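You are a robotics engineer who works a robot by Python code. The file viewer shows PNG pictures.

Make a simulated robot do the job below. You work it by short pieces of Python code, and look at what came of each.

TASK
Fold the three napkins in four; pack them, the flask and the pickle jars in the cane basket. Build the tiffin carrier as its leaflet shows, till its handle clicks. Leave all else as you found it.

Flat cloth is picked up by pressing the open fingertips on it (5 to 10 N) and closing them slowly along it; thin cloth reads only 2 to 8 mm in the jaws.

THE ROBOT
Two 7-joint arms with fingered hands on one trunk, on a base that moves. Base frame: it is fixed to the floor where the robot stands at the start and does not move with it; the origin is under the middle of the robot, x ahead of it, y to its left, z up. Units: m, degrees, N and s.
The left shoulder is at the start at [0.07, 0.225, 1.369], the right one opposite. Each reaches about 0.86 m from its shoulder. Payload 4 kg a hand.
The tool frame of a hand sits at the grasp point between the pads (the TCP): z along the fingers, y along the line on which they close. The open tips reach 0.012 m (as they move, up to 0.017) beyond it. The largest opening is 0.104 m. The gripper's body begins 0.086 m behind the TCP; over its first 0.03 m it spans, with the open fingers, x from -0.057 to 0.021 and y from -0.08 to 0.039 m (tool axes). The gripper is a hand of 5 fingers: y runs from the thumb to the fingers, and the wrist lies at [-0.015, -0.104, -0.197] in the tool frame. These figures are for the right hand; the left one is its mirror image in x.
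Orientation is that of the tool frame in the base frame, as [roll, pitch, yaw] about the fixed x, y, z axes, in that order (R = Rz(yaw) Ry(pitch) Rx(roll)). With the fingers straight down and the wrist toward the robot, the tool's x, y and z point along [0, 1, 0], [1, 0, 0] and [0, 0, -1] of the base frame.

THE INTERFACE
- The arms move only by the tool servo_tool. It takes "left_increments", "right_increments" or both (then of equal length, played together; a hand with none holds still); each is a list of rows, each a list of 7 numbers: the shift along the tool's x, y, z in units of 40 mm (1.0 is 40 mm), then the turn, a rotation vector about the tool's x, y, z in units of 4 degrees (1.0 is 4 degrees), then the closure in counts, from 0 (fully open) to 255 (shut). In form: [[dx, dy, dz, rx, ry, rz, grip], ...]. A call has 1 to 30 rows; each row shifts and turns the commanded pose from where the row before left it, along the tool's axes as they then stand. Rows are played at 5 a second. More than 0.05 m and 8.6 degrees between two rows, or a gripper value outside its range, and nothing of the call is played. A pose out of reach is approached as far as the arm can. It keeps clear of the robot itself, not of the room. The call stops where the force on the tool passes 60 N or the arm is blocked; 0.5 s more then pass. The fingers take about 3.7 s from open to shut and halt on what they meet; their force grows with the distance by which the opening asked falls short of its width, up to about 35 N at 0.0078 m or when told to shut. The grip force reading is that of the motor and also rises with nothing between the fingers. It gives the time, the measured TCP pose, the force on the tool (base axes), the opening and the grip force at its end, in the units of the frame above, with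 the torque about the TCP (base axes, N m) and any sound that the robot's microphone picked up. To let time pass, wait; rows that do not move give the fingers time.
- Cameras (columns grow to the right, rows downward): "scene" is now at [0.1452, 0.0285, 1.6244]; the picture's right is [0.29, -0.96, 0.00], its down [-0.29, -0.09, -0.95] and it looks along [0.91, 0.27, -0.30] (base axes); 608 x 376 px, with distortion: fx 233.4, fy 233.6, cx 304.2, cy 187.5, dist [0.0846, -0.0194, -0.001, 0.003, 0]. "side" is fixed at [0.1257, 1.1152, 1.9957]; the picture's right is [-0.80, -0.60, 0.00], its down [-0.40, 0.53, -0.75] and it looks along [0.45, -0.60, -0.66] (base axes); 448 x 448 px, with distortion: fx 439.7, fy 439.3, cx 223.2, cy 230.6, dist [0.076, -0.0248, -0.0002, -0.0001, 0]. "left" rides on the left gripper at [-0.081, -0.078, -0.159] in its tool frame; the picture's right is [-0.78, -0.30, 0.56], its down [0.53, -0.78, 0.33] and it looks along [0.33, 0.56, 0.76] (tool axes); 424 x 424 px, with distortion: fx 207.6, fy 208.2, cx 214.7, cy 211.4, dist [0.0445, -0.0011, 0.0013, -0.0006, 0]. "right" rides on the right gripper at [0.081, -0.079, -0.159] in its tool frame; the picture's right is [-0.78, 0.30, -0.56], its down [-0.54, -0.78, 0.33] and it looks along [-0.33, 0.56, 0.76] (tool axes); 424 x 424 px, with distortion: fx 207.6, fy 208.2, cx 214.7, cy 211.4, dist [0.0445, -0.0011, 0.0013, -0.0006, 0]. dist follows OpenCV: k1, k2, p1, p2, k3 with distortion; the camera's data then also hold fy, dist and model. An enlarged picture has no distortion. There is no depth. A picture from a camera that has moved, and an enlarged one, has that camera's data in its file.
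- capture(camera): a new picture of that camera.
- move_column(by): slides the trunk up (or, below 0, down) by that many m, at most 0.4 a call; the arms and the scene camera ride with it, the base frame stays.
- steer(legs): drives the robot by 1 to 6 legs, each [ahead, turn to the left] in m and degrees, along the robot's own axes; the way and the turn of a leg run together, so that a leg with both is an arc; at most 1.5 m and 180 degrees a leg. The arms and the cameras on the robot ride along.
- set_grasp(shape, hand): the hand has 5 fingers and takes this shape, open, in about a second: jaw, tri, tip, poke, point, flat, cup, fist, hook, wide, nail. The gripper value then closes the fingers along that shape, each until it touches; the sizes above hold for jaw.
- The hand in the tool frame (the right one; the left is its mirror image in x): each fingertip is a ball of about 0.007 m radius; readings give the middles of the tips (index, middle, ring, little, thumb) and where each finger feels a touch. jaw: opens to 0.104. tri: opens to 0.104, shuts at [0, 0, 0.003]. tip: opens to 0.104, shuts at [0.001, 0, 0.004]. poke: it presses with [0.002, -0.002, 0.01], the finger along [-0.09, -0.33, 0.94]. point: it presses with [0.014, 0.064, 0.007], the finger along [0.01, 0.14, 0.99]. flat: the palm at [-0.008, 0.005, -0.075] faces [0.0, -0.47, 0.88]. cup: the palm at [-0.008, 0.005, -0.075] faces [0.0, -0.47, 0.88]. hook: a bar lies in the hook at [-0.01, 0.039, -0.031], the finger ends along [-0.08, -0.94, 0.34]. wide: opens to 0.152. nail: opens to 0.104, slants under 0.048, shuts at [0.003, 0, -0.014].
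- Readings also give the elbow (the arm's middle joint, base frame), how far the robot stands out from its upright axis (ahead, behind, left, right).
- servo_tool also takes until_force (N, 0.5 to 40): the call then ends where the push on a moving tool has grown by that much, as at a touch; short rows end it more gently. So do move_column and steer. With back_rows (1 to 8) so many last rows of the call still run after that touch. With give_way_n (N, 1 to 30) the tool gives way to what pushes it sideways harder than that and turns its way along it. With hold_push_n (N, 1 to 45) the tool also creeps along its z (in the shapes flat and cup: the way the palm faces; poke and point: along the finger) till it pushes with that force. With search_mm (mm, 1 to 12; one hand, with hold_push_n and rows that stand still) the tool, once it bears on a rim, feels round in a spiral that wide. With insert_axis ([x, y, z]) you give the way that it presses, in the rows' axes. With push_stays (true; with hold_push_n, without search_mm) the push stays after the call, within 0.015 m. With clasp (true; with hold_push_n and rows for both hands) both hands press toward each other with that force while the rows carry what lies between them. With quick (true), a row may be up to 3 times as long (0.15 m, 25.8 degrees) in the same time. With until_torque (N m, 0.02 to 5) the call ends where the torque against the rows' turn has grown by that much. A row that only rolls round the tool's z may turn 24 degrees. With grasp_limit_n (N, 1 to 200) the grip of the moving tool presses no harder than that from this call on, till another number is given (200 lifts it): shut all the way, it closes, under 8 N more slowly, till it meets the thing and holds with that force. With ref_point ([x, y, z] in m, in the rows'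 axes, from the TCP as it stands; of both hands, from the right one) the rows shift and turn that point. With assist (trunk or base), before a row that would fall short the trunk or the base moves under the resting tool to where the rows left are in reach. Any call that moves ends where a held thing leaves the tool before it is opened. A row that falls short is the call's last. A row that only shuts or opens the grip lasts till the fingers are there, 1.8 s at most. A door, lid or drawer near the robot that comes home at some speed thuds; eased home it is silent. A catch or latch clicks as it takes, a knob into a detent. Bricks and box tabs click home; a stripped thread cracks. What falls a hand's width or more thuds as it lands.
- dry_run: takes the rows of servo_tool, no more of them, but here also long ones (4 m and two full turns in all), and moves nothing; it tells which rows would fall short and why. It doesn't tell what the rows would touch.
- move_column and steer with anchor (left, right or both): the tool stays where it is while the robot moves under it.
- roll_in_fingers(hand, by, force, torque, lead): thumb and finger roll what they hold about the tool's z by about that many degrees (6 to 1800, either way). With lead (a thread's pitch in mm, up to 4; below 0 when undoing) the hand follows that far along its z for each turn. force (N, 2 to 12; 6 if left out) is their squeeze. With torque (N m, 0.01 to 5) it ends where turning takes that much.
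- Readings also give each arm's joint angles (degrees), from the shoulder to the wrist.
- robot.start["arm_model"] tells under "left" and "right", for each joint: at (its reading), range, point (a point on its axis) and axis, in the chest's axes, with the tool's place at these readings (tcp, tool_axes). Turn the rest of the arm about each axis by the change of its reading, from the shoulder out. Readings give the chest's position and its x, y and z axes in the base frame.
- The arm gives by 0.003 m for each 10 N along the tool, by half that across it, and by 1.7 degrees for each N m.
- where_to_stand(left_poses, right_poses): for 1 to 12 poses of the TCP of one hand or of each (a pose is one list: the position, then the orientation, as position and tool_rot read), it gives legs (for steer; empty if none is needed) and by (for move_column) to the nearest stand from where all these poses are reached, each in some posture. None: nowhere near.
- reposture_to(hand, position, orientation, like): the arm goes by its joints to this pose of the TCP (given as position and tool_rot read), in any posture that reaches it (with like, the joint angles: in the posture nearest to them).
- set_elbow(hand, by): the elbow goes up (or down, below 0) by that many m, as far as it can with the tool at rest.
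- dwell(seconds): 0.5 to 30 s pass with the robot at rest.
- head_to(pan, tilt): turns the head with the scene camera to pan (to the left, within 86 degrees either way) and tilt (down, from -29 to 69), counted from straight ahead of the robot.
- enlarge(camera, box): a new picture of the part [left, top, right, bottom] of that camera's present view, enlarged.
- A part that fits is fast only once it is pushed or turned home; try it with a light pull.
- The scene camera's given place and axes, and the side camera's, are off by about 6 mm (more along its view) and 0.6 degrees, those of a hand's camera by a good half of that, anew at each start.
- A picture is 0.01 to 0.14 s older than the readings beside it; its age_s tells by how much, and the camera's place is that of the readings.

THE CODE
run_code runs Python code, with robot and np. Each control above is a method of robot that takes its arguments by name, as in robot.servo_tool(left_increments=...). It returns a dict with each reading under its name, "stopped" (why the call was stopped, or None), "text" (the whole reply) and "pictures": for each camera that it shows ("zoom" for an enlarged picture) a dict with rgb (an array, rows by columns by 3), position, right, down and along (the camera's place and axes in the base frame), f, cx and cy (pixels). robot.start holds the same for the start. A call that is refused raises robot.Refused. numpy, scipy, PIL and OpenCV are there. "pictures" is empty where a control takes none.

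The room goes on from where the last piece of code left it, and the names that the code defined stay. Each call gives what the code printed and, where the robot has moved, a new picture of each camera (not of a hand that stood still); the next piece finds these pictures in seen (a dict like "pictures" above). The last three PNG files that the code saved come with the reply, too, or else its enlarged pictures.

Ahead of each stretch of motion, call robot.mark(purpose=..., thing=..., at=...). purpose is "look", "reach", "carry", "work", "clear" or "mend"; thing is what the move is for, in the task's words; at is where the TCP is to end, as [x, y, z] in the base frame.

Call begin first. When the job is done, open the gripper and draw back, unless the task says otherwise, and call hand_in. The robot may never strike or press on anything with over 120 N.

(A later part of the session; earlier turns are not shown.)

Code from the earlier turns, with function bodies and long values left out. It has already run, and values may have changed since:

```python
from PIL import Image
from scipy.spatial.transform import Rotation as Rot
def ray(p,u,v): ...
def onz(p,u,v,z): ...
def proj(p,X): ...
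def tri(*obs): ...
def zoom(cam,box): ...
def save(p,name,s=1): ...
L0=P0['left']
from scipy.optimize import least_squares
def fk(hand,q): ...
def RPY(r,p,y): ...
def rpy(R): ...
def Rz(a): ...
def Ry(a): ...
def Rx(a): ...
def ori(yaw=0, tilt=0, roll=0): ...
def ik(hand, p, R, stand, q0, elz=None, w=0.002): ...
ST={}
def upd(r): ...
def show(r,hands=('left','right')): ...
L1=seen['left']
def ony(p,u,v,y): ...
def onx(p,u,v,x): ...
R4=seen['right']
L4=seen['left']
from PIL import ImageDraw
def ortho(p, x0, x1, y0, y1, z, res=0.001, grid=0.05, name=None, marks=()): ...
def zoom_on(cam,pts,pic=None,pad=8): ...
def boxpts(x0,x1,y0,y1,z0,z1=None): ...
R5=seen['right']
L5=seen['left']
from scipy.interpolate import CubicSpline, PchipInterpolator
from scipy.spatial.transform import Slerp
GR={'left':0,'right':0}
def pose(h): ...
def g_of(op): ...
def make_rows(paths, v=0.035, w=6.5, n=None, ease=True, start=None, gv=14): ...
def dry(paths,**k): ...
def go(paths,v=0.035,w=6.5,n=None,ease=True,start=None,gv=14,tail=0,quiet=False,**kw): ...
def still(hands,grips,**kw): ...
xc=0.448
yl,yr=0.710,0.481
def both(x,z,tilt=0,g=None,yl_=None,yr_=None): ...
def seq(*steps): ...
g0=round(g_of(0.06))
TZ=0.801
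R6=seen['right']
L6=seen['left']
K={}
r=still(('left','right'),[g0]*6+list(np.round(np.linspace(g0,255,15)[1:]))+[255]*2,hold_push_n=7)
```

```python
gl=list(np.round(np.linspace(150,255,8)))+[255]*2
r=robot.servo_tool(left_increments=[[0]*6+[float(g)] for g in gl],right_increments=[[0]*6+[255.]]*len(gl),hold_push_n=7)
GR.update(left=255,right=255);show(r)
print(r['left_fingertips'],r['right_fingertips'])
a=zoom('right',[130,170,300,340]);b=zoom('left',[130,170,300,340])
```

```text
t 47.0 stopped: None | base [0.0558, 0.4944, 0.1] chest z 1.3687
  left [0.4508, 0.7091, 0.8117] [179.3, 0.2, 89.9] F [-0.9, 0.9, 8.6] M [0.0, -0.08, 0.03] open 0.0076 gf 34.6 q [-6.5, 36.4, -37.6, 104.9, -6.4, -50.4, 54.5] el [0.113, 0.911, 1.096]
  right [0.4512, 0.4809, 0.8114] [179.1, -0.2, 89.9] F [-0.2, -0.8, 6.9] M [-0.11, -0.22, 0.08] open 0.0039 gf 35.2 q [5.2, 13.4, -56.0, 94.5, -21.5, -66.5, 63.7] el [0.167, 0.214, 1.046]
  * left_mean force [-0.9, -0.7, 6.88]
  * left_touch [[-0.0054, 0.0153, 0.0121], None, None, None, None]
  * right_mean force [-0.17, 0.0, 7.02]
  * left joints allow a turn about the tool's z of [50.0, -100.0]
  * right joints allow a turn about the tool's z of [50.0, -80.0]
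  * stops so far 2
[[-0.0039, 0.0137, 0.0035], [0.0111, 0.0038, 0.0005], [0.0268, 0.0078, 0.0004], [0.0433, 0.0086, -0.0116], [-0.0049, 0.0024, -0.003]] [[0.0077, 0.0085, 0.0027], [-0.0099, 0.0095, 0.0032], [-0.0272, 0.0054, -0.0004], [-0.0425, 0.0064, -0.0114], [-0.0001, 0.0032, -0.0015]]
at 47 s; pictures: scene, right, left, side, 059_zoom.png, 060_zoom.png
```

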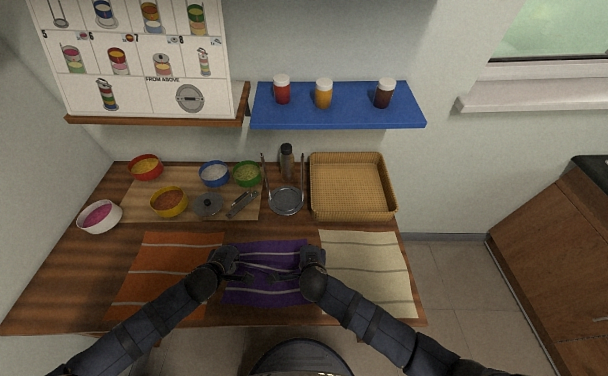

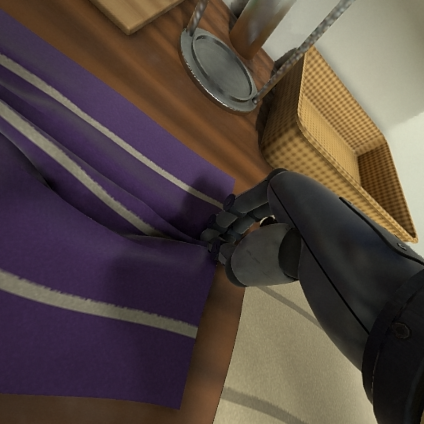

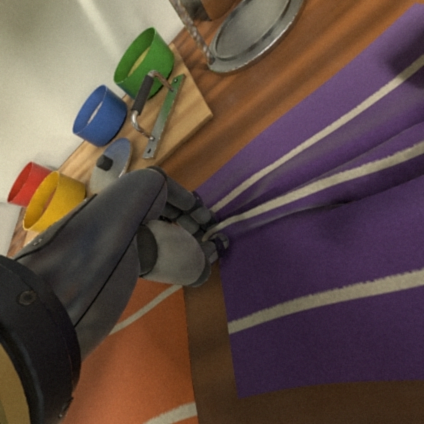

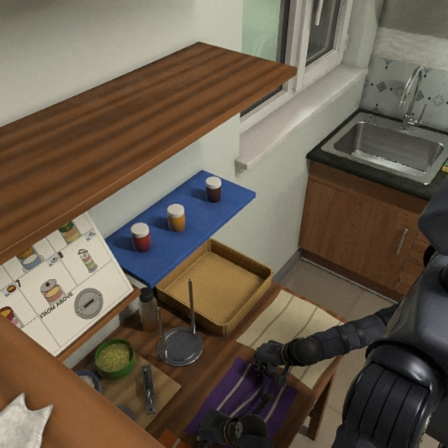

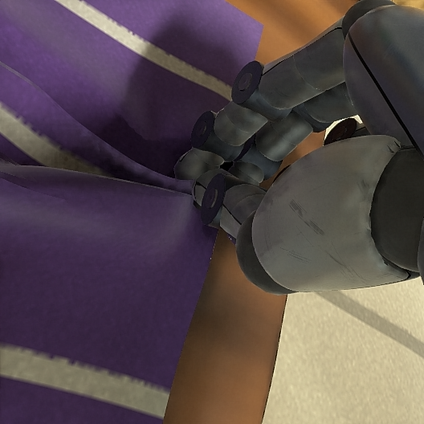

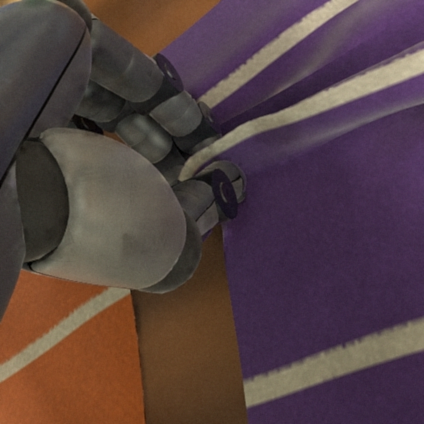

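```python
robot.mark(purpose='work',thing='purple napkin (first fold)',at=[0.55,yl,0.94])
r=go(seq(both(0.451,0.86),both(0.47,0.93,3,None,yl+0.002,yr-0.002),both(0.55,0.945,10,None,yl+0.002,yr-0.002)),v=0.022)
print(r['left_fingertips'],r['right_fingertips'])
```

```text
t 50.0 stopped: None | base [0.0558, 0.4944, 0.1] chest z 1.3693
  left [0.5509, 0.712, 0.9398] [170.4, -0.2, 89.9] F [-0.3, -0.4, -0.4] M [-0.14, 0.07, -0.06] open 0.0024 gf 34.7 q [6.1, 38.3, -33.6, 114.0, 2.0, -60.8, 48.0] el [0.173, 0.92, 1.107]
  right [0.5508, 0.4791, 0.94] [170.5, 0.4, 89.9] F [1.2, 0.3, -0.6] M [-0.03, 0.27, 0.1] open 0.0035 gf 35.2 q [16.6, 11.9, -51.1, 103.5, -16.6, -76.2, 54.1] el [0.231, 0.222, 1.06]
  * left joints allow a turn about the tool's z of [240.0, -100.0]
  * right joints allow a turn about the tool's z of [40.0, -250.0]
  * stops so far 2
[[-0.0044, 0.0171, 0.0052], [0.0101, -0.0012, -0.0008], [0.0266, 0.0037, -0.0002], [0.0426, 0.0069, -0.0116], [-0.0027, 0.0069, -0.0028]] [[0.0084, 0.0087, 0.0026], [-0.0115, 0.009, 0.0027], [-0.0272, 0.0054, -0.0004], [-0.0425, 0.0064, -0.0114], [-0.0001, 0.0032, -0.0015]]
at 50 s; pictures: scene, right, left, side
```

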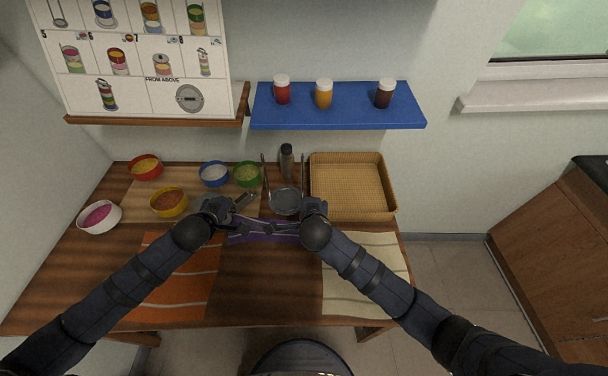

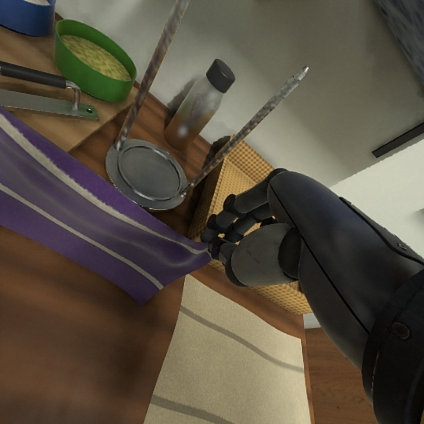

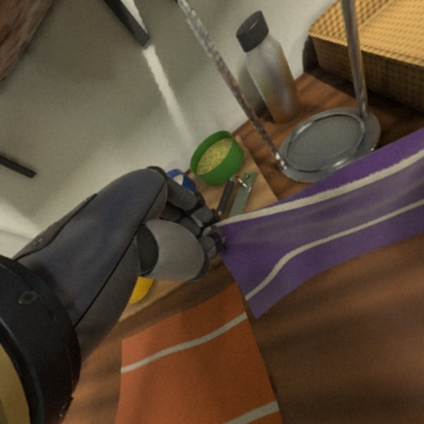

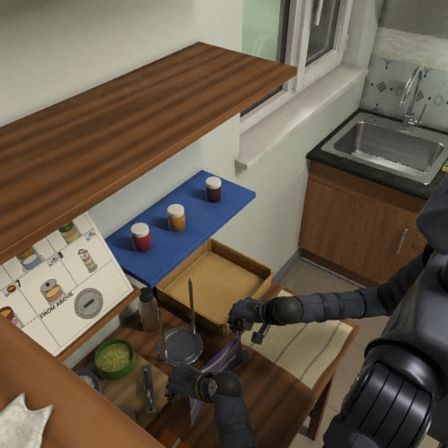

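```python
a=zoom('side',[160,300,290,440]);b=zoom('right',[0,100,250,350]);c=zoom('left',[180,110,424,354])
print(tri((b,*proj(b,[0.55,0.48,0.83])[0]),(a,*proj(a,[0.55,0.48,0.83])[0])))
print('right corner near',onx(seen['right'],141,305,0.545),'left corner near',onx(seen['left'],256,319,0.545))
```

```text
(array([0.5499, 0.48  , 0.8302]), [0.0, 0.0])
right corner near [0.545  0.4574 0.7235] left corner near [0.545  0.7961 0.7198]
at 51 s; pictures: 064_zoom.png, 065_zoom.png, 066_zoom.png
```

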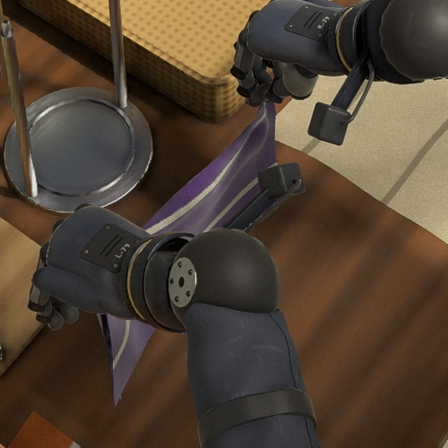

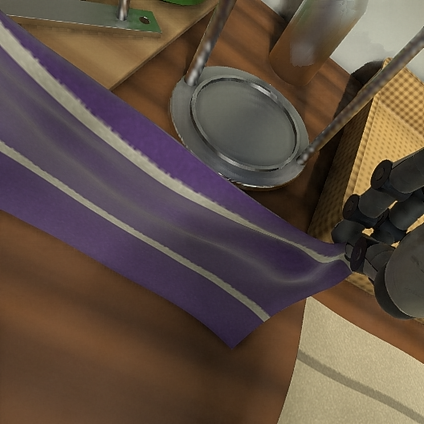

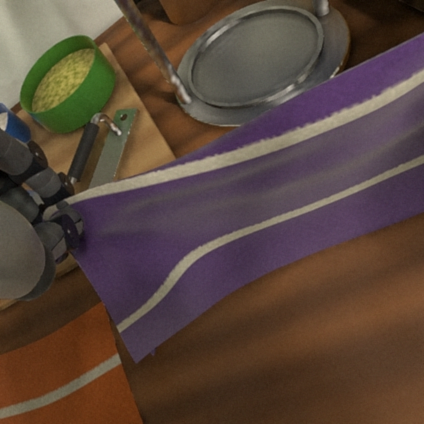

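```python
robot.mark(purpose='work',thing='purple napkin (lay the first fold down)',at=[0.42,yl,0.822])
Y=(yl+0.002,yr-0.002)
r=go(seq(both(0.538,0.908,12,None,*Y),both(0.49,0.855,20,None,*Y),both(0.418,0.822,28,None,*Y)),v=0.018)
a=zoom('right',[0,60,300,360]);b=zoom('left',[124,60,424,360])
```

```text
t 54.3 stopped: None | base [0.0558, 0.4944, 0.1] chest z 1.3683
  left [0.4178, 0.7111, 0.8218] [152.0, 0.4, 89.9] F [-0.1, 0.2, 1.1] M [0.03, 0.37, -0.17] open 0.0024 gf 35.2 q [-32.8, 16.7, -14.7, 101.9, -76.8, -17.2, 91.1] el [-0.028, 0.815, 1.091]
  right [0.4174, 0.4788, 0.8215] [152.1, -0.3, 90.2] F [0.0, 1.4, 0.3] M [0.01, 0.08, -0.19] open 0.0034 gf 35.1 q [-5.7, 16.4, -63.6, 92.0, -67.3, -60.1, 94.0] el [0.103, 0.199, 1.047]
  * left joints allow a turn about the tool's z of [120.0, -50.0]
  * right joints allow a turn about the tool's z of [60.0, -140.0]
  * stops so far 2
at 54 s; pictures: scene, right, left, side, 068_zoom.png, 069_zoom.png
```

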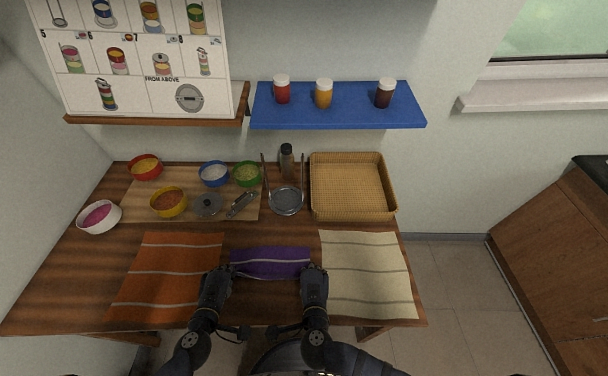

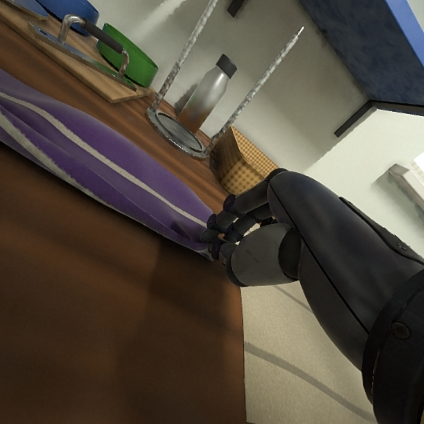

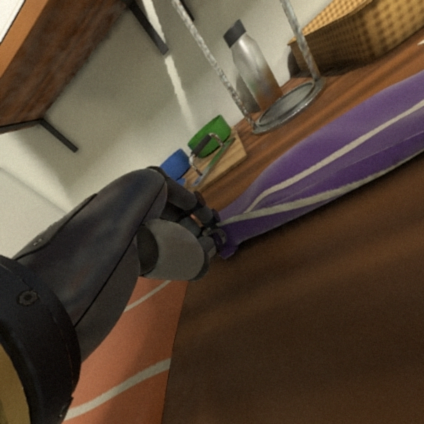

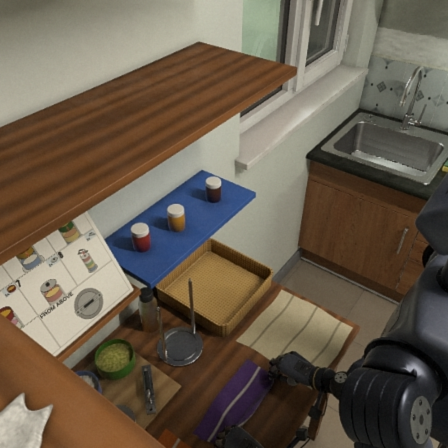

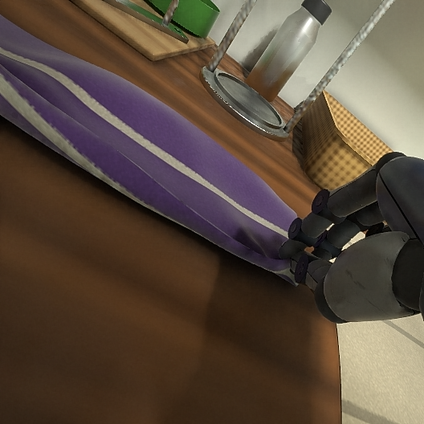

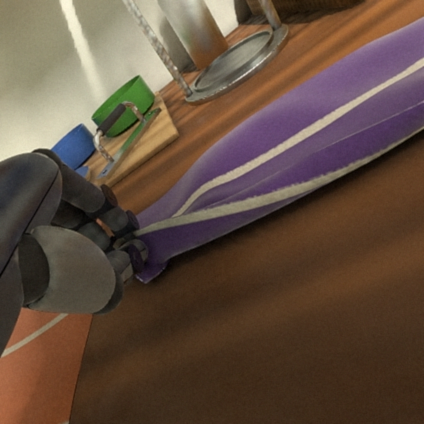

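```python
a=zoom('scene',[210,230,330,305]);b=zoom('side',[180,340,288,448]);c=zoom('left',[190,180,290,280])
```

```text
at 54 s; pictures: 071_zoom.png, 072_zoom.png, 073_zoom.png
```

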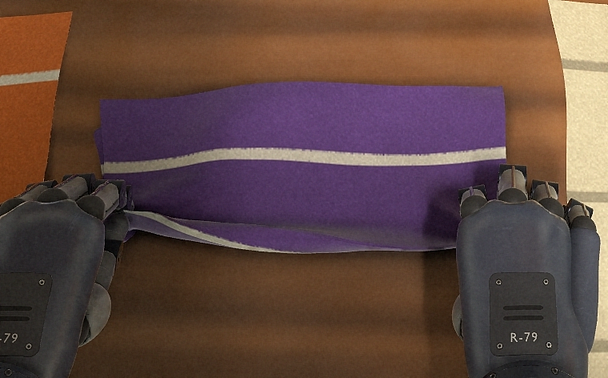

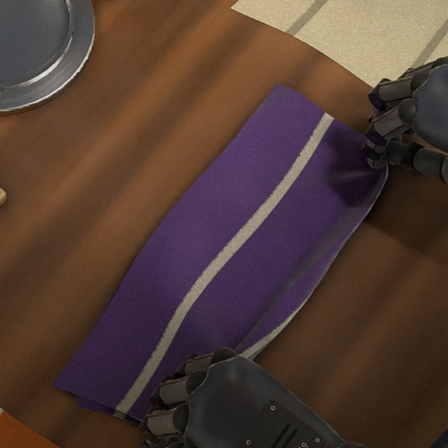

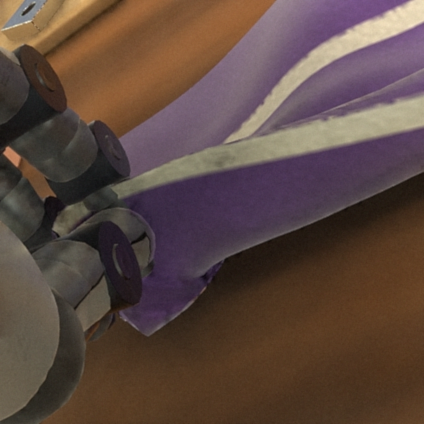

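```python
def crop(p,X,half=24,s=4):
    u,v=proj(p,X)[0];H,W=p['rgb'].shape[:2]
    if not(0<u<W and 0<v<H) or np.dot(np.array(X)-p['position'],p['along'])<0.03: return None,None
    u0,v0=int(round(u))-half,int(round(v))-half
    im=Image.fromarray(np.array(p['rgb'],np.uint8)).crop((u0,v0,u0+2*half,v0+2*half)).resize((2*half*s,2*half*s),Image.BICUBIC)
    return im,(u0,v0,s)
SHEET={}
def sheet(items,name,cols=5,half=20,s=5):
    # items: (label,pic,X)
    T=[]
    for lab,p,X in items:
        im,o=crop(p,X,half,s)
        if im is not None: T.append((lab,p,im,o))
    n=2*half*s;I=Image.new('RGB',(cols*n,int(np.ceil(len(T)/cols))*n));D=ImageDraw.Draw(I)
    SHEET[name]=[]
    for i,(lab,p,im,o) in enumerate(T):
        x,y=(i%cols)*n,(i//cols)*n;I.paste(im,(x,y));D.text((x+3,y+2),f'{i}:{lab}',fill=(255,255,0));D.rectangle([x,y,x+n-1,y+n-1],outline=(0,0,0))
        SHEET[name].append((lab,p,o,x,y,n))
    I.save(name)
def pick(name,U,V):
    for lab,p,(u0,v0,s),x,y,n in SHEET[name]:
        if x<=U<x+n and y<=V<y+n: return lab,p,u0+(U-x+0.5)/s-0.5,v0+(V-y+0.5)/s-0.5
def zpt(cam,X,half=22,pic=None):
    p=pic or seen[cam];u,v=proj(p,X)[0];H,W=p['rgb'].shape[:2]
    if not(0<u<W and 0<v<H): return None
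    hw=W/12;hh=H/12
    l=int(np.clip(u-hw,0,W-2*hw-1));t=int(np.clip(v-hh,0,H-2*hh-1))
    z=zoom(cam,[l,t,int(l+2*hw),int(t+2*hh)]);z['cam']=cam;return z
PTS={'rodL':[0.703,0.612,1.062],'rodR':[0.703,0.487,1.062],'creamFL':[0.588,0.436,0.801],'creamFR':[0.58,0.163,0.801],'creamNR':[0.312,0.164,0.801],'creamNL':[0.318,0.435,0.801],'boardNR':[0.625,0.655,0.811],'shelfNL':[0.70,0.635,1.172],'shelfNR':[0.70,0.16,1.172],'orangeFL':[0.587,1.047,0.801],'orangeFR':[0.58,0.77,0.801]}
CUR={c:seen[c] for c in('scene','side','left','right')}
items=[]
for cam in('scene','side'):
    for k,X in PTS.items():
        z=zpt(cam,X,pic=CUR[cam])
        if z is not None: items.append((cam[:2]+' '+k,z,X))
sheet(items,'s1.png',cols=6,half=40,s=2)
for nm,p in dict(R5=R5,R6=R6,L5=L5,L6=L6,L0=L0,R4=R4,L4=L4,L1=L1).items(): p['cam']='right' if nm[0]=='R' else 'left'
items=[]
for nm,p in dict(R5=R5,R6=R6,R7=CUR['right'],R4=R4).items():
    p['cam']='right'
    for k,X in PTS.items(): items.append((nm+' '+k,p,X))
sheet(items,'s2.png',cols=6,half=10,s=8)
items=[]
for nm,p in dict(L5=L5,L6=L6,L7=CUR['left'],L0=L0,L1=L1).items():
    p['cam']='left'
    for k,X in PTS.items(): items.append((nm+' '+k,p,X))
sheet(items,'s3.png',cols=6,half=10,s=8)
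```

```text
at 54 s; pictures: s1.png, s2.png, s3.png
```

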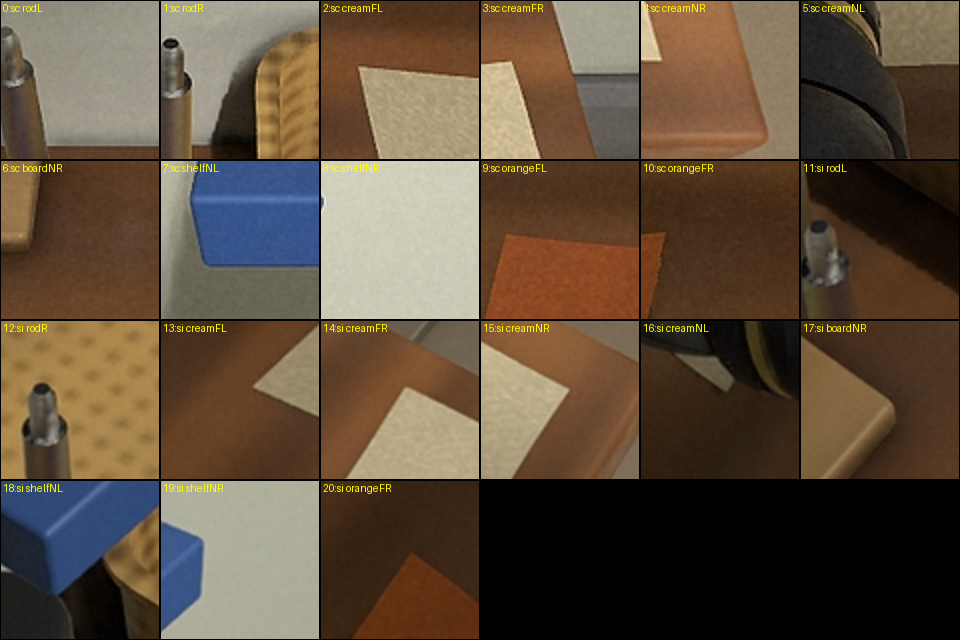

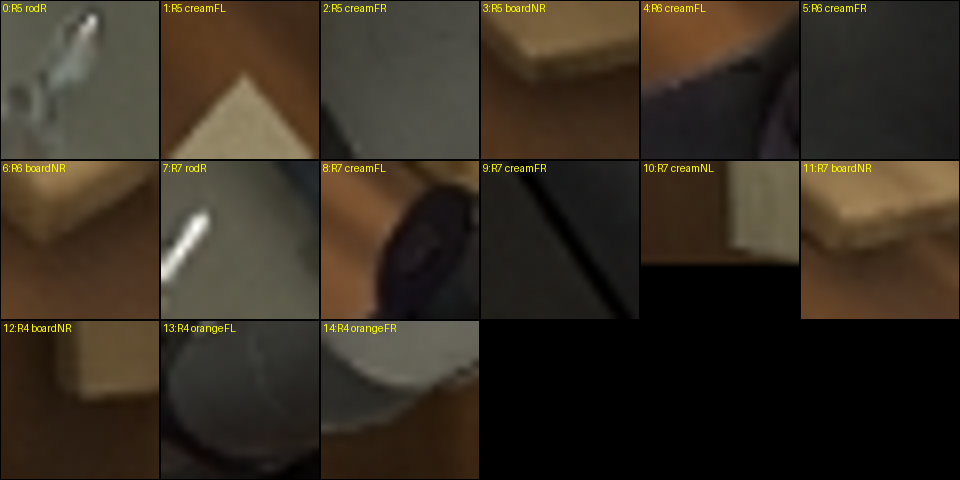

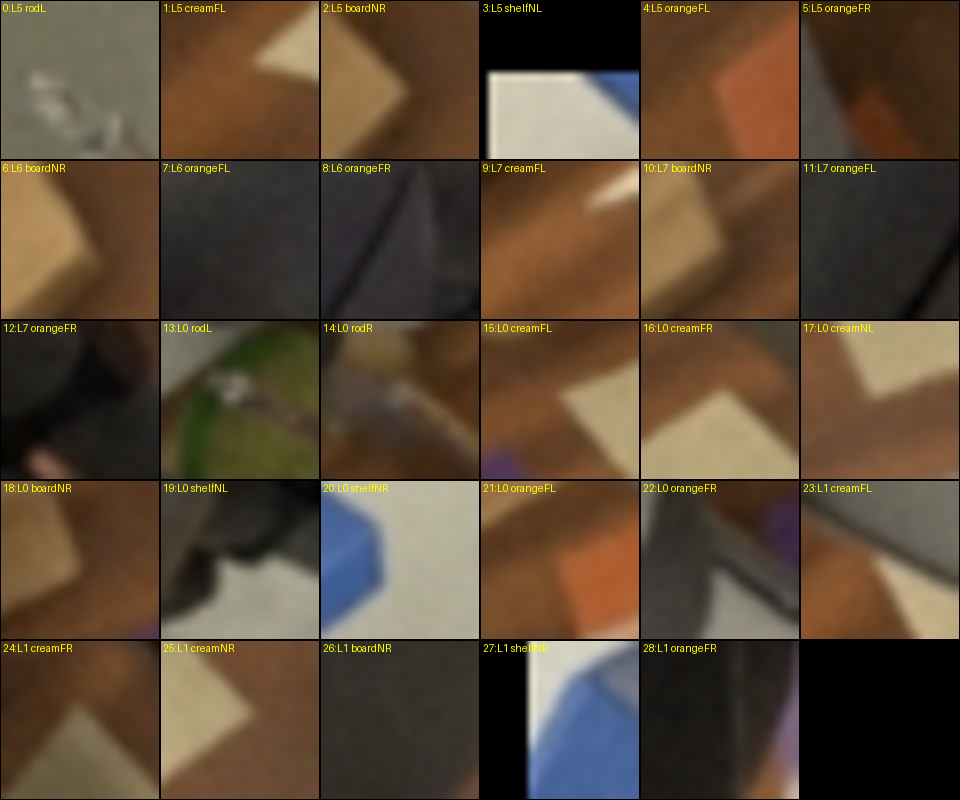

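```python
OBS=[]
def addobs(name,uvs):
    for U,V in uvs:
        lab,p,u,v=pick(name,U,V);OBS.append((lab.split()[1],p,u,v,lab))
addobs('s1.png',[(7,30),(171,43),(358,66),(512,61),(661,60),(28,238),(191,198),(324,201),(506,234),(665,233),(818,226),(41,387),(253,386),(406,387),(569,389),(727,392),(893,407),(47,536),(203,540),(412,553)])
addobs('s2.png',[(92,15),(245,72),(533,58),(45,200),(204,212),(843,222),(82,397)])
addobs('s3.png',[(34,76),(252,63),(406,90),(711,85),(870,88),(86,243),(585,208),(724,243),(215,380),(558,394),(724,388),(872,398),(80,571),(379,528),(556,555),(80,703),(254,713)])
CAL={c:np.zeros(6) for c in('scene','side','left','right')}
def cal(p,cam=None,par=None):
    if p.get('calibrated'): return p
    cam=cam or p['cam'];c=CAL[cam] if par is None else par
    B=np.array([p['right'],p['down'],p['along']]).T
    U,_,Vt=np.linalg.svd(B);B=U@Vt
    B2=B@Rot.from_rotvec(np.radians(c[:3])).as_matrix()
    q=dict(p);q.update(position=np.array(p['position'])+B@c[3:]/1000,right=B2[:,0],down=B2[:,1],along=B2[:,2],cam=cam,calibrated=True,raw=p);return q
ZPRI={k:0.801 for k in PTS if k.startswith(('cream','orange'))}
def bundle():
    names=sorted({o[0] for o in OBS});cams=list(CAL)
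    x0=np.r_[np.concatenate([CAL[c] for c in cams]),np.concatenate([np.array(PTS[n])*1000 for n in names])]
    def f(x,rep=False):
        C={c:x[6*i:6*i+6] for i,c in enumerate(cams)};X={n:x[24+3*i:27+3*i]/1000 for i,n in enumerate(names)}
        e=[]
        for n,p,u,v,lab in OBS:
            p=p.get('raw',p);d=proj(cal(p,par=C[p['cam']]),X[n])[0]-[u,v]
            dist=np.linalg.norm(X[n]-p['position']);sg=np.hypot(0.4 if p['f']<500 else 1.0,0.0007*p['f']/dist)
            e+=list(d/sg)
            if rep and np.linalg.norm(d/sg)>2.5: print('big',lab,d.round(1))
        for c in cams:
            k=1 if c in('scene','side') else 0.55
            e+=list(C[c][:3]/(0.5*k))+list(C[c][3:]/(np.array([4,4,7])*k))
        e+=[(X[n][2]-z)/0.001 for n,z in ZPRI.items() if n in X]
        return np.array(e)
    s=least_squares(f,x0,loss='soft_l1');x=s.x;print('rms',np.sqrt(np.mean(f(x,True)**2)))
    for i,c in enumerate(cams): CAL[c]=x[6*i:6*i+6];print(c,CAL[c].round(2))
    for i,n in enumerate(names): PTS[n]=x[24+3*i:27+3*i]/1000;print(n,PTS[n])
bundle()
a_=cal(a,'scene');b_=cal(b,'side')
print('FR',tri((a_,503,87),(b_,281,84)),'FL',tri((a_,101,99),(b_,53,387)),'stripe R',tri((a_,505,153),(b_,329,116)),'stripe L',tri((a_,104,169),(b_,122,410)),'under',tri((a_,96,130),(b_,79,403)))
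```

```text
rms 0.4436444064012498
scene [-0.13  0.51 -0.08  5.58  0.35  0.97]
side [-0.   -0.15  0.06 -0.11  1.25 -3.05]
left [-0.06  0.28 -0.13 -1.72  1.76  4.43]
right [-0.06  0.03 -0.03 -0.22  1.17  4.78]
boardNR [0.6242 0.6576 0.8087]
creamFL [0.5901 0.4355 0.8014]
creamFR [0.5842 0.1615 0.8007]
creamNL [0.3192 0.4369 0.8011]
creamNR [0.3135 0.1638 0.8009]
orangeFL [0.5871 1.0464 0.801 ]
orangeFR [0.5802 0.772  0.8013]
rodL [0.7195 0.6202 1.0598]
rodR [0.7154 0.4926 1.0603]
shelfNL [0.7133 0.6368 1.1698]
shelfNR [0.716  0.1589 1.1694]
FR (array([0.5206, 0.4687, 0.8054]), [0.0008, 0.0008]) FL (array([0.5144, 0.7397, 0.8002]), [0.0011, 0.0011]) stripe R (array([0.4776, 0.4679, 0.8014]), [0.0003, 0.0003]) stripe L (array([0.466 , 0.7268, 0.8063]), [0.0005, 0.0005]) under (array([0.493 , 0.7383, 0.802 ]), [0.0003, 0.0003])
at 54 s; pictures: none, as the robot has not moved
```

```python
g1=round(g_of(0.04))
r=go(seq(both(0.397,0.823,26,None,*Y)),v=0.012,quiet=True)
robot.mark(purpose='clear',thing='purple napkin',at=[0.42,0.74,0.92])
r=go({'left':[([0.392,Y[0],0.829],ori(0,24),g1),([0.395,0.715,0.875],ori(-8,15),g1),([0.42,0.735,0.92],ori(-40,0),g0)],
      'right':[([0.392,Y[1],0.829],ori(0,24),g1),([0.395,0.475,0.875],ori(8,15),g1),([0.42,0.465,0.92],ori(40,0),g0)]},v=0.025)
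def top(x0,x1,y0,y1,name='o1.png',cam='scene',z=None,res=0.0006,marks=()):
    z=z or TZ+0.002
    p=cal(zoom_on(cam,boxpts(x0,x1,y0,y1,z)),cam);ortho(p,x0,x1,y0,y1,z,res=res,name=name,marks=marks);return p
p=top(0.31,0.58,0.43,0.78)
b=zoom('side',[170,320,298,448]);save(b,'b.png')
```

```text
t 59.4 stopped: None | base [0.0558, 0.4944, 0.1] chest z 1.3688
  left [0.4208, 0.7355, 0.9205] [-179.9, 0.2, 50.0] F [0.5, -1.3, 0.3] M [0.09, 0.09, -0.03] open 0.0596 gf 0.1 q [10.4, 69.5, -53.6, 121.5, 35.3, -33.1, 20.1] el [0.163, 1.028, 1.242]
  right [0.4207, 0.4646, 0.9208] [-180.0, -0.4, 130.0] F [-0.7, 1.3, -2.5] M [0.05, -0.12, -0.12] open 0.0601 gf 0.1 q [19.6, 35.1, -64.7, 120.1, 13.8, -62.7, 32.5] el [0.228, 0.1, 1.107]
  * left joints allow a turn about the tool's z of [240.0, -140.0]
  * right joints allow a turn about the tool's z of [100.0, -240.0]
  * stops so far 2
at 59 s; pictures: scene, right, left, side, o1.png, b.png
```

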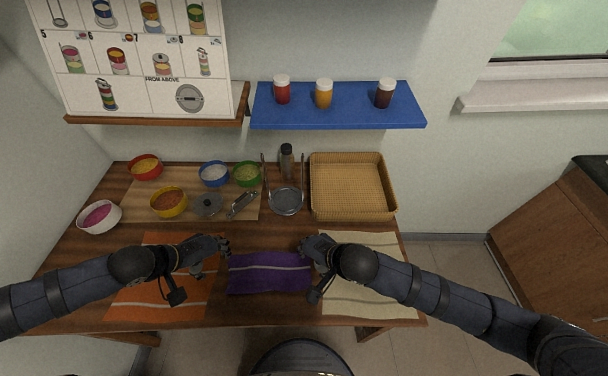

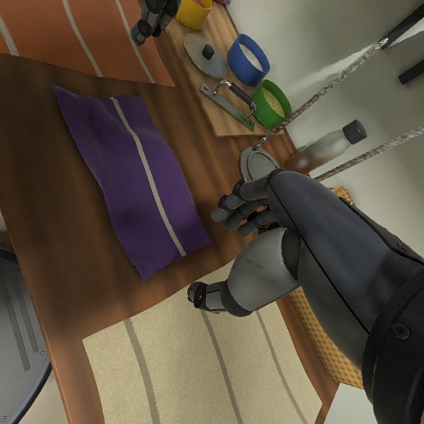

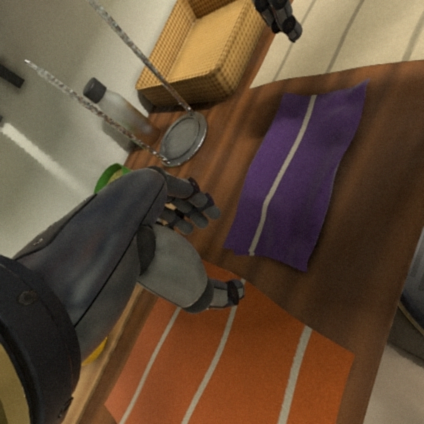

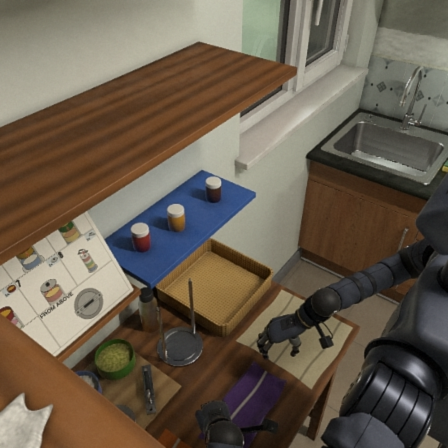

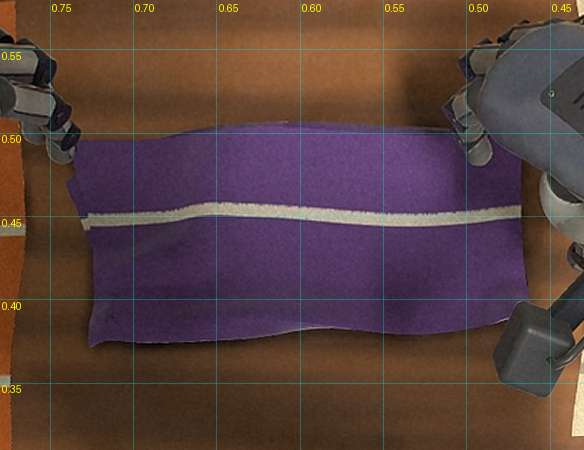

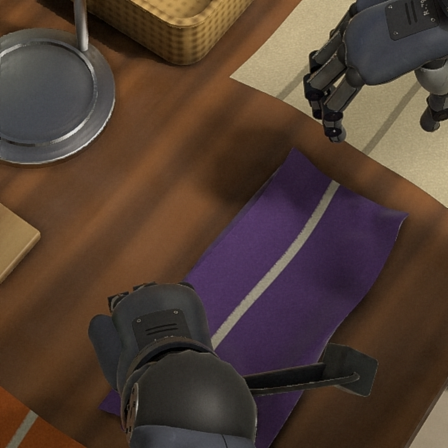

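```python
a=zoom('left',[205,205,325,290]);b=zoom('right',[40,70,160,170])
def two(y,z,xl,xr,g=None,tl=0):
    # closing along y; tl>0: fingers lean toward +y
    return {'left':([xl,y,z],Rx(tl)@ori(-90),g),'right':([xr,y,z],Rx(tl)@ori(90),g)}
for xl,xr in ((0.488,0.395),(0.395,0.488)):
    dry(seq(two(0.601,0.87,xl,xr),two(0.601,0.812,xl,xr),two(0.601,0.94,xl,xr),two(0.66,0.94,xl,xr),two(0.53,0.82,xl,xr,None,15)))
```

```text
23 rows: every row is in reach
left fingertips at the last pose, as now bent (base frame): [[0.483, 0.495, 0.805], [0.5, 0.496, 0.806], [0.516, 0.493, 0.809], [0.531, 0.489, 0.82], [0.488, 0.567, 0.826]]
right fingertips at the last pose, as now bent (base frame): [[0.389, 0.567, 0.825], [0.406, 0.567, 0.825], [0.422, 0.566, 0.829], [0.437, 0.565, 0.841], [0.395, 0.494, 0.807]]
23 rows: every row is in reach
left fingertips at the last pose, as now bent (base frame): [[0.39, 0.495, 0.805], [0.407, 0.496, 0.806], [0.423, 0.493, 0.809], [0.438, 0.489, 0.82], [0.396, 0.567, 0.826]]
right fingertips at the last pose, as now bent (base frame): [[0.482, 0.567, 0.825], [0.499, 0.567, 0.825], [0.515, 0.566, 0.829], [0.53, 0.565, 0.842], [0.488, 0.494, 0.807]]
at 59 s; pictures: scene, side, 101_zoom.png, 102_zoom.png
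```

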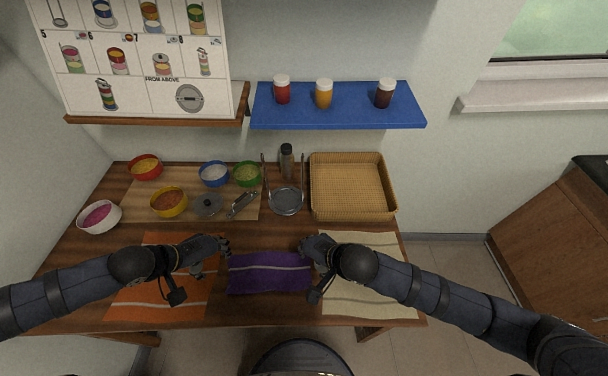

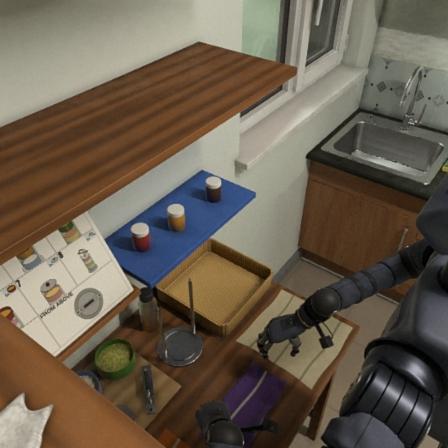

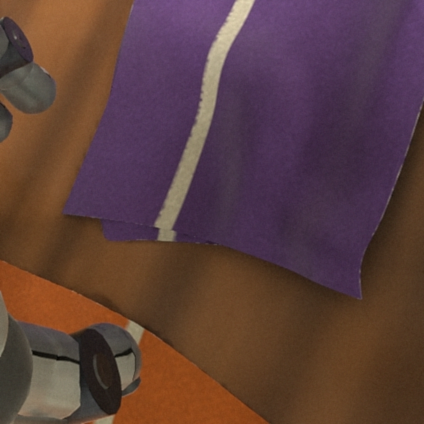

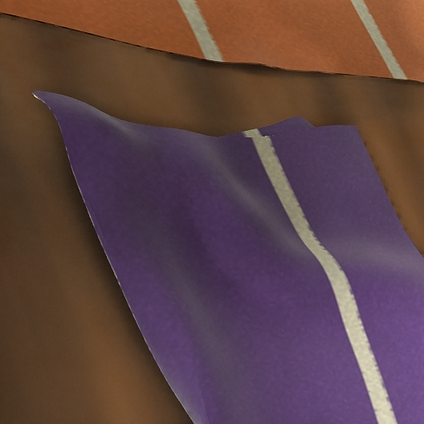

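```python
def pinch(hands,g,push=8,pre=4):
    # press the open tips on the cloth, then shut slowly along it
    if isinstance(hands,str): hands=(hands,)
    r=robot.servo_tool(**{h+'_increments':[[0]*6+[float(g)]]*pre for h in hands},hold_push_n=push);upd(r)
    for k in range(3):
        if all(np.dot(r[h+'_force'],-pose(h)[1][:,2])>0.55*push for h in hands): break
        r=robot.servo_tool(**{h+'_increments':[[0]*6+[float(g)]]*3 for h in hands},hold_push_n=push);upd(r)
    print('touch',[(r[h+'_position'],r[h+'_force']) for h in hands])
    for k in range(4):
        G={h:np.round(np.linspace(max(g,g_of(ST[h+'_opening'])),255,7)[1:]) for h in hands}
        r=robot.servo_tool(**{h+'_increments':[[0]*6+[float(x)] for x in G[h]] for h in hands},hold_push_n=push);upd(r)
        if not r['stopped']: break
        print('  ',r['stopped'],[r[h+'_opening'] for h in hands])
    for h in hands: GR[h]=255
    show(r,hands);print([r[h+'_fingertips'] for h in hands]);return r
xl,xr=0.487,0.397;ym=0.601
robot.mark(purpose='reach',thing='purple napkin (middle of the strip)',at=[xr,ym,0.815])
r=go({'left':[([0.482,0.64,0.885],ori(-80),g0),([xl,ym,0.845],ori(-90),g0),([xl,ym,0.819],ori(-90),g0)],
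      'right':[([0.40,0.565,0.885],ori(80),g0),([xr,ym,0.845],ori(90),g0),([xr,ym,0.819],ori(90),g0)]})
robot.mark(purpose='work',thing='purple napkin (pinch for the second fold)',at=[xr,ym,0.812])
r=pinch(('left','right'),g0)
```

```text
t 62.1 stopped: None | base [0.0558, 0.4944, 0.1] chest z 1.3686
  left [0.4868, 0.6011, 0.8177] [-179.8, 0.3, 0.3] F [0.0, 0.1, 1.6] M [0.0, 0.03, 0.05] open 0.0596 gf 0.0 q [36.1, 35.3, -72.9, 80.3, 84.7, -45.0, -63.5] el [0.298, 0.899, 1.145]
  right [0.3974, 0.6013, 0.8184] [-179.8, 0.0, 179.7] F [-0.1, 1.9, -0.5] M [-0.02, -0.07, 0.17] open 0.0601 gf 0.2 q [36.4, 13.8, -86.5, 83.2, 52.4, -40.8, -22.9] el [0.32, 0.215, 1.108]
  * left joints allow a turn about the tool's z of [140.0, -90.0]
  * right joints allow a turn about the tool's z of [90.0, -80.0]
  * stops so far 2
touch [([0.4862, 0.6008, 0.8128], [0.6, 0.8, 5.2]), ([0.3976, 0.6021, 0.8121], [-1.3, 1.0, 8.7])]
t 67.3 stopped: None | base [0.0559, 0.4944, 0.1] chest z 1.3687
  left [0.4855, 0.6, 0.8121] [180.0, 0.3, 0.3] F [-4.1, -0.9, 10.3] M [0.12, 0.16, -0.17] open 0.0064 gf 34.9 q [35.5, 34.6, -72.5, 78.8, 85.4, -44.7, -65.0] el [0.297, 0.896, 1.142]
  right [0.4002, 0.6026, 0.8115] [179.4, 0.6, 180.0] F [6.6, 1.0, 10.7] M [-0.1, 0.16, 0.05] open 0.0095 gf 35.1 q [36.1, 13.3, -86.6, 81.0, 53.9, -38.8, -25.6] el [0.319, 0.218, 1.106]
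  * left_mean force [-0.41, 0.56, 7.86]
  * right_mean force [1.28, 0.91, 7.58]
  * left joints allow a turn about the tool's z of [140.0, -90.0]
  * right joints allow a turn about the tool's z of [90.0, -70.0]
  * stops so far 2
[[[-0.0066, 0.0101, 0.0032], [0.0117, 0.0107, 0.0041], [0.0265, 0.0062, 0.0008], [0.0428, 0.0088, -0.0116], [0.0023, 0.0014, -0.003]], [[0.0053, 0.0127, 0.0036], [-0.0098, 0.012, 0.0036], [-0.0283, 0.01, 0.0005], [-0.0432, 0.0104, -0.0117], [0.0002, -0.0022, -0.0008]]]
at 67 s; pictures: scene, right, left, side
```

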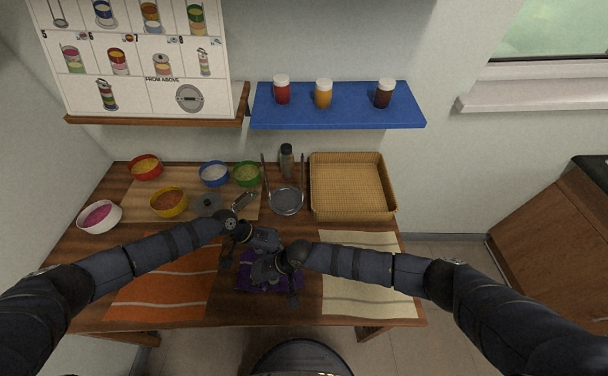

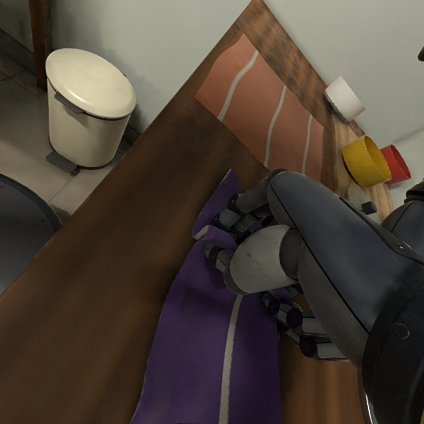

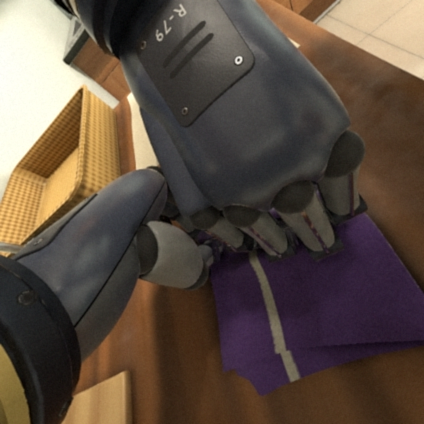

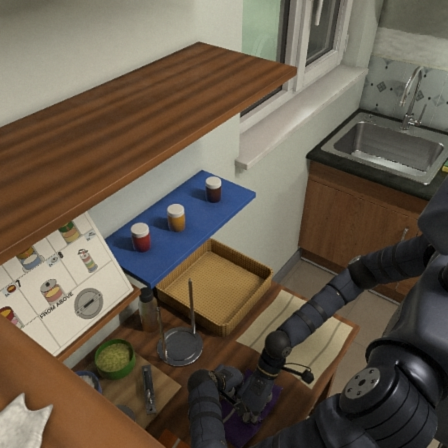

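```python
p=top(0.33,0.56,0.43,0.78)
a=zoom('right',[170,150,330,310]);save(a,'a.png',1.3)
b=zoom('right',[130,264,330,424]);save(b,'b.png',1.3)
```

```text
at 70 s; pictures: o1.png, a.png, b.png
```

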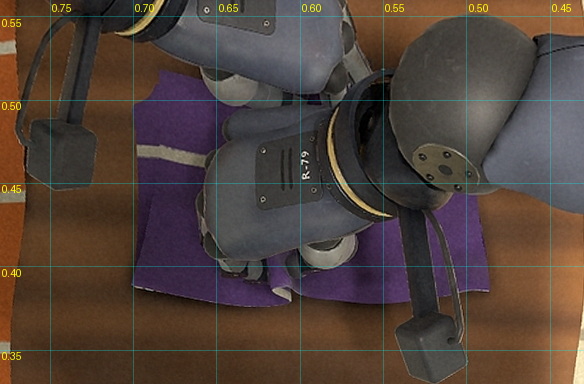

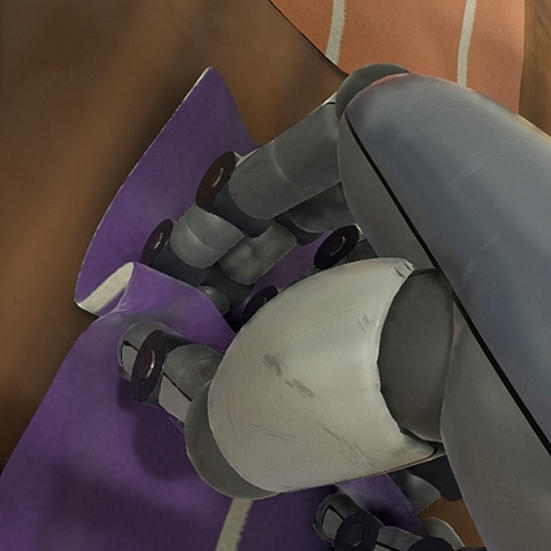

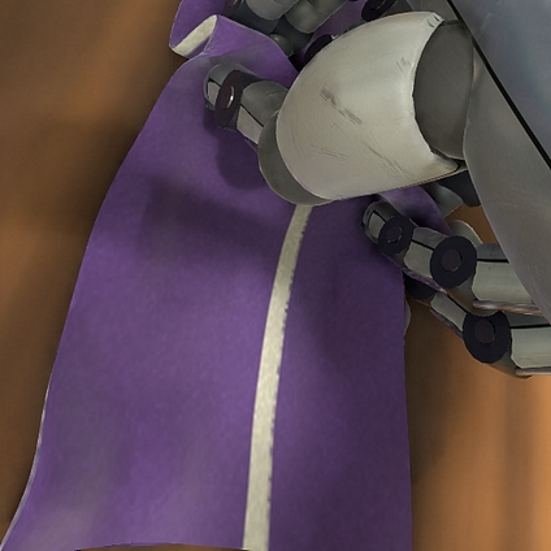

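```python
robot.mark(purpose='work',thing='purple napkin (second fold)',at=[0.40,0.68,0.94])
xl,xr=0.483,0.402
r=go(seq(two(0.603,0.865,xl,xr),two(0.625,0.925,xl,xr),two(0.685,0.945,xl,xr)),v=0.022)
b=zoom('side',[160,320,288,448]);p=zoom('scene',[190,220,330,310])
```

```text
t 72.3 stopped: None | base [0.0558, 0.4944, 0.1] chest z 1.3685
  left [0.484, 0.686, 0.9414] [-179.8, -0.2, -0.2] F [-1.2, -1.3, -0.5] M [-0.03, -0.08, -0.11] open 0.0029 gf 34.9 q [41.1, 54.7, -66.9, 100.3, 92.6, -54.4, -60.6] el [0.269, 0.983, 1.219]
  right [0.4002, 0.6852, 0.9386] [-179.2, -0.2, -179.8] F [2.2, 2.4, -2.8] M [0.02, 0.16, 0.18] open 0.0017 gf 34.9 q [44.3, 2.8, -82.1, 89.7, 50.1, -57.5, -9.6] el [0.359, 0.278, 1.134]
  * left joints allow a turn about the tool's z of [150.0, -100.0]
  * right joints allow a turn about the tool's z of [60.0, -70.0]
  * stops so far 2
at 72 s; pictures: scene, right, left, side, 115_zoom.png, 116_zoom.png
```

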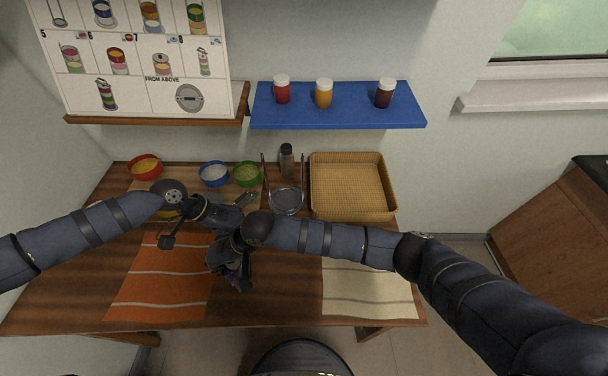

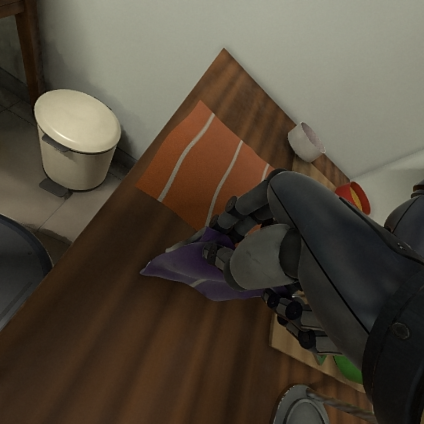

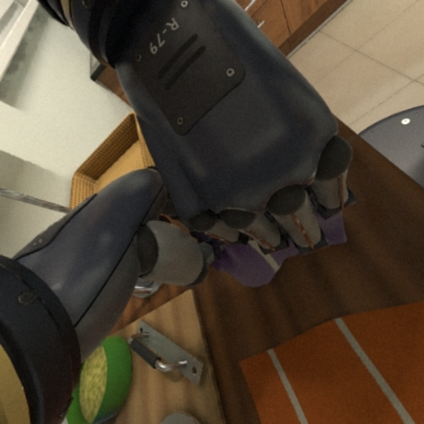

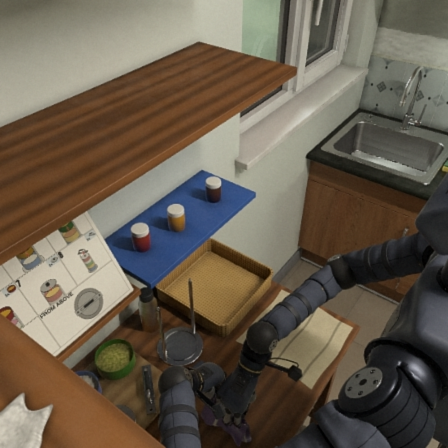

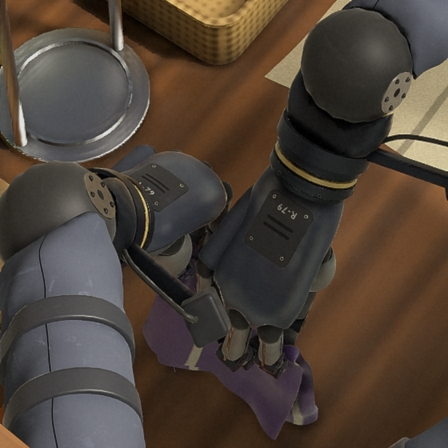

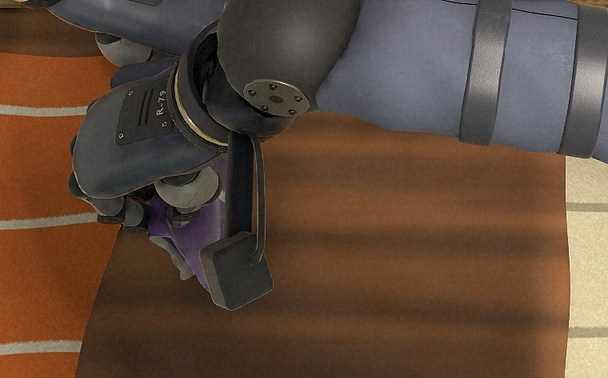

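```python
robot.mark(purpose='work',thing='purple napkin (lay the second fold down)',at=[0.40,0.515,0.822])
xl,xr=0.484,0.401
r=go(seq(two(0.655,0.915,xl,xr,None,3),two(0.59,0.862,xl,xr,None,10),two(0.545,0.832,xl,xr,None,15),two(0.512,0.821,xl,xr,None,18)),v=0.02)
robot.mark(purpose='clear',thing='purple napkin',at=[0.40,0.45,0.92])
r=go({'left':[two(0.507,0.827,xl,xr,g1,16)['left'],two(0.51,0.885,xl+0.004,xr,g1,8)['left'],([0.485,0.53,0.93],ori(-80),g0)],
      'right':[two(0.507,0.827,xl,xr,g1,16)['right'],two(0.49,0.885,xl,xr-0.004,g1,8)['right'],([0.40,0.37,0.93],ori(60),g0)]},v=0.028)
p=top(0.31,0.58,0.43,0.78)
b=zoom('side',[170,320,298,448]);save(b,'b.png')
```

```text
t 75.4 stopped: None | base [0.0558, 0.4944, 0.1] chest z 1.3688
  left [0.4838, 0.5114, 0.8209] [-161.9, -0.3, 0.3] F [-2.5, 0.2, 0.7] M [-0.16, 0.22, 0.02] open 0.0015 gf 34.9 q [43.3, 17.6, -81.9, 77.4, 57.3, -57.6, -31.0] el [0.35, 0.805, 1.138]
  right [0.4005, 0.5112, 0.8209] [162.0, 0.0, 179.4] F [2.4, 3.0, -0.2] M [-0.14, 0.14, 0.15] open 0.0013 gf 34.9 q [29.3, 32.3, -79.8, 86.9, 97.8, -26.5, -73.7] el [0.271, 0.115, 1.118]
  * left joints allow a turn about the tool's z of [70.0, -100.0]
  * right joints allow a turn about the tool's z of [10.0, -70.0]
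  * stops so far 2
t 79.1 stopped: None | base [0.0558, 0.4944, 0.1] chest z 1.3683
  left [0.4859, 0.5307, 0.9302] [-179.9, 0.4, 9.8] F [0.9, -1.6, 0.8] M [0.23, 0.06, -0.27] open 0.0594 gf 0.1 q [41.1, 34.7, -70.2, 100.7, 65.3, -52.2, -25.5] el [0.318, 0.897, 1.16]
  right [0.4002, 0.3708, 0.9292] [179.9, -0.3, 150.2] F [-1.6, 2.1, 0.9] M [-0.16, -0.09, -0.18] open 0.0589 gf 0.1 q [29.2, 58.0, -72.3, 123.7, 40.4, -41.2, 7.6] el [0.224, 0.005, 1.204]
  * left joints allow a turn about the tool's z of [170.0, -140.0]
  * right joints allow a turn about the tool's z of [130.0, -240.0]
  * stops so far 2
at 79 s; pictures: scene, right, left, side, o1.png, b.png
```

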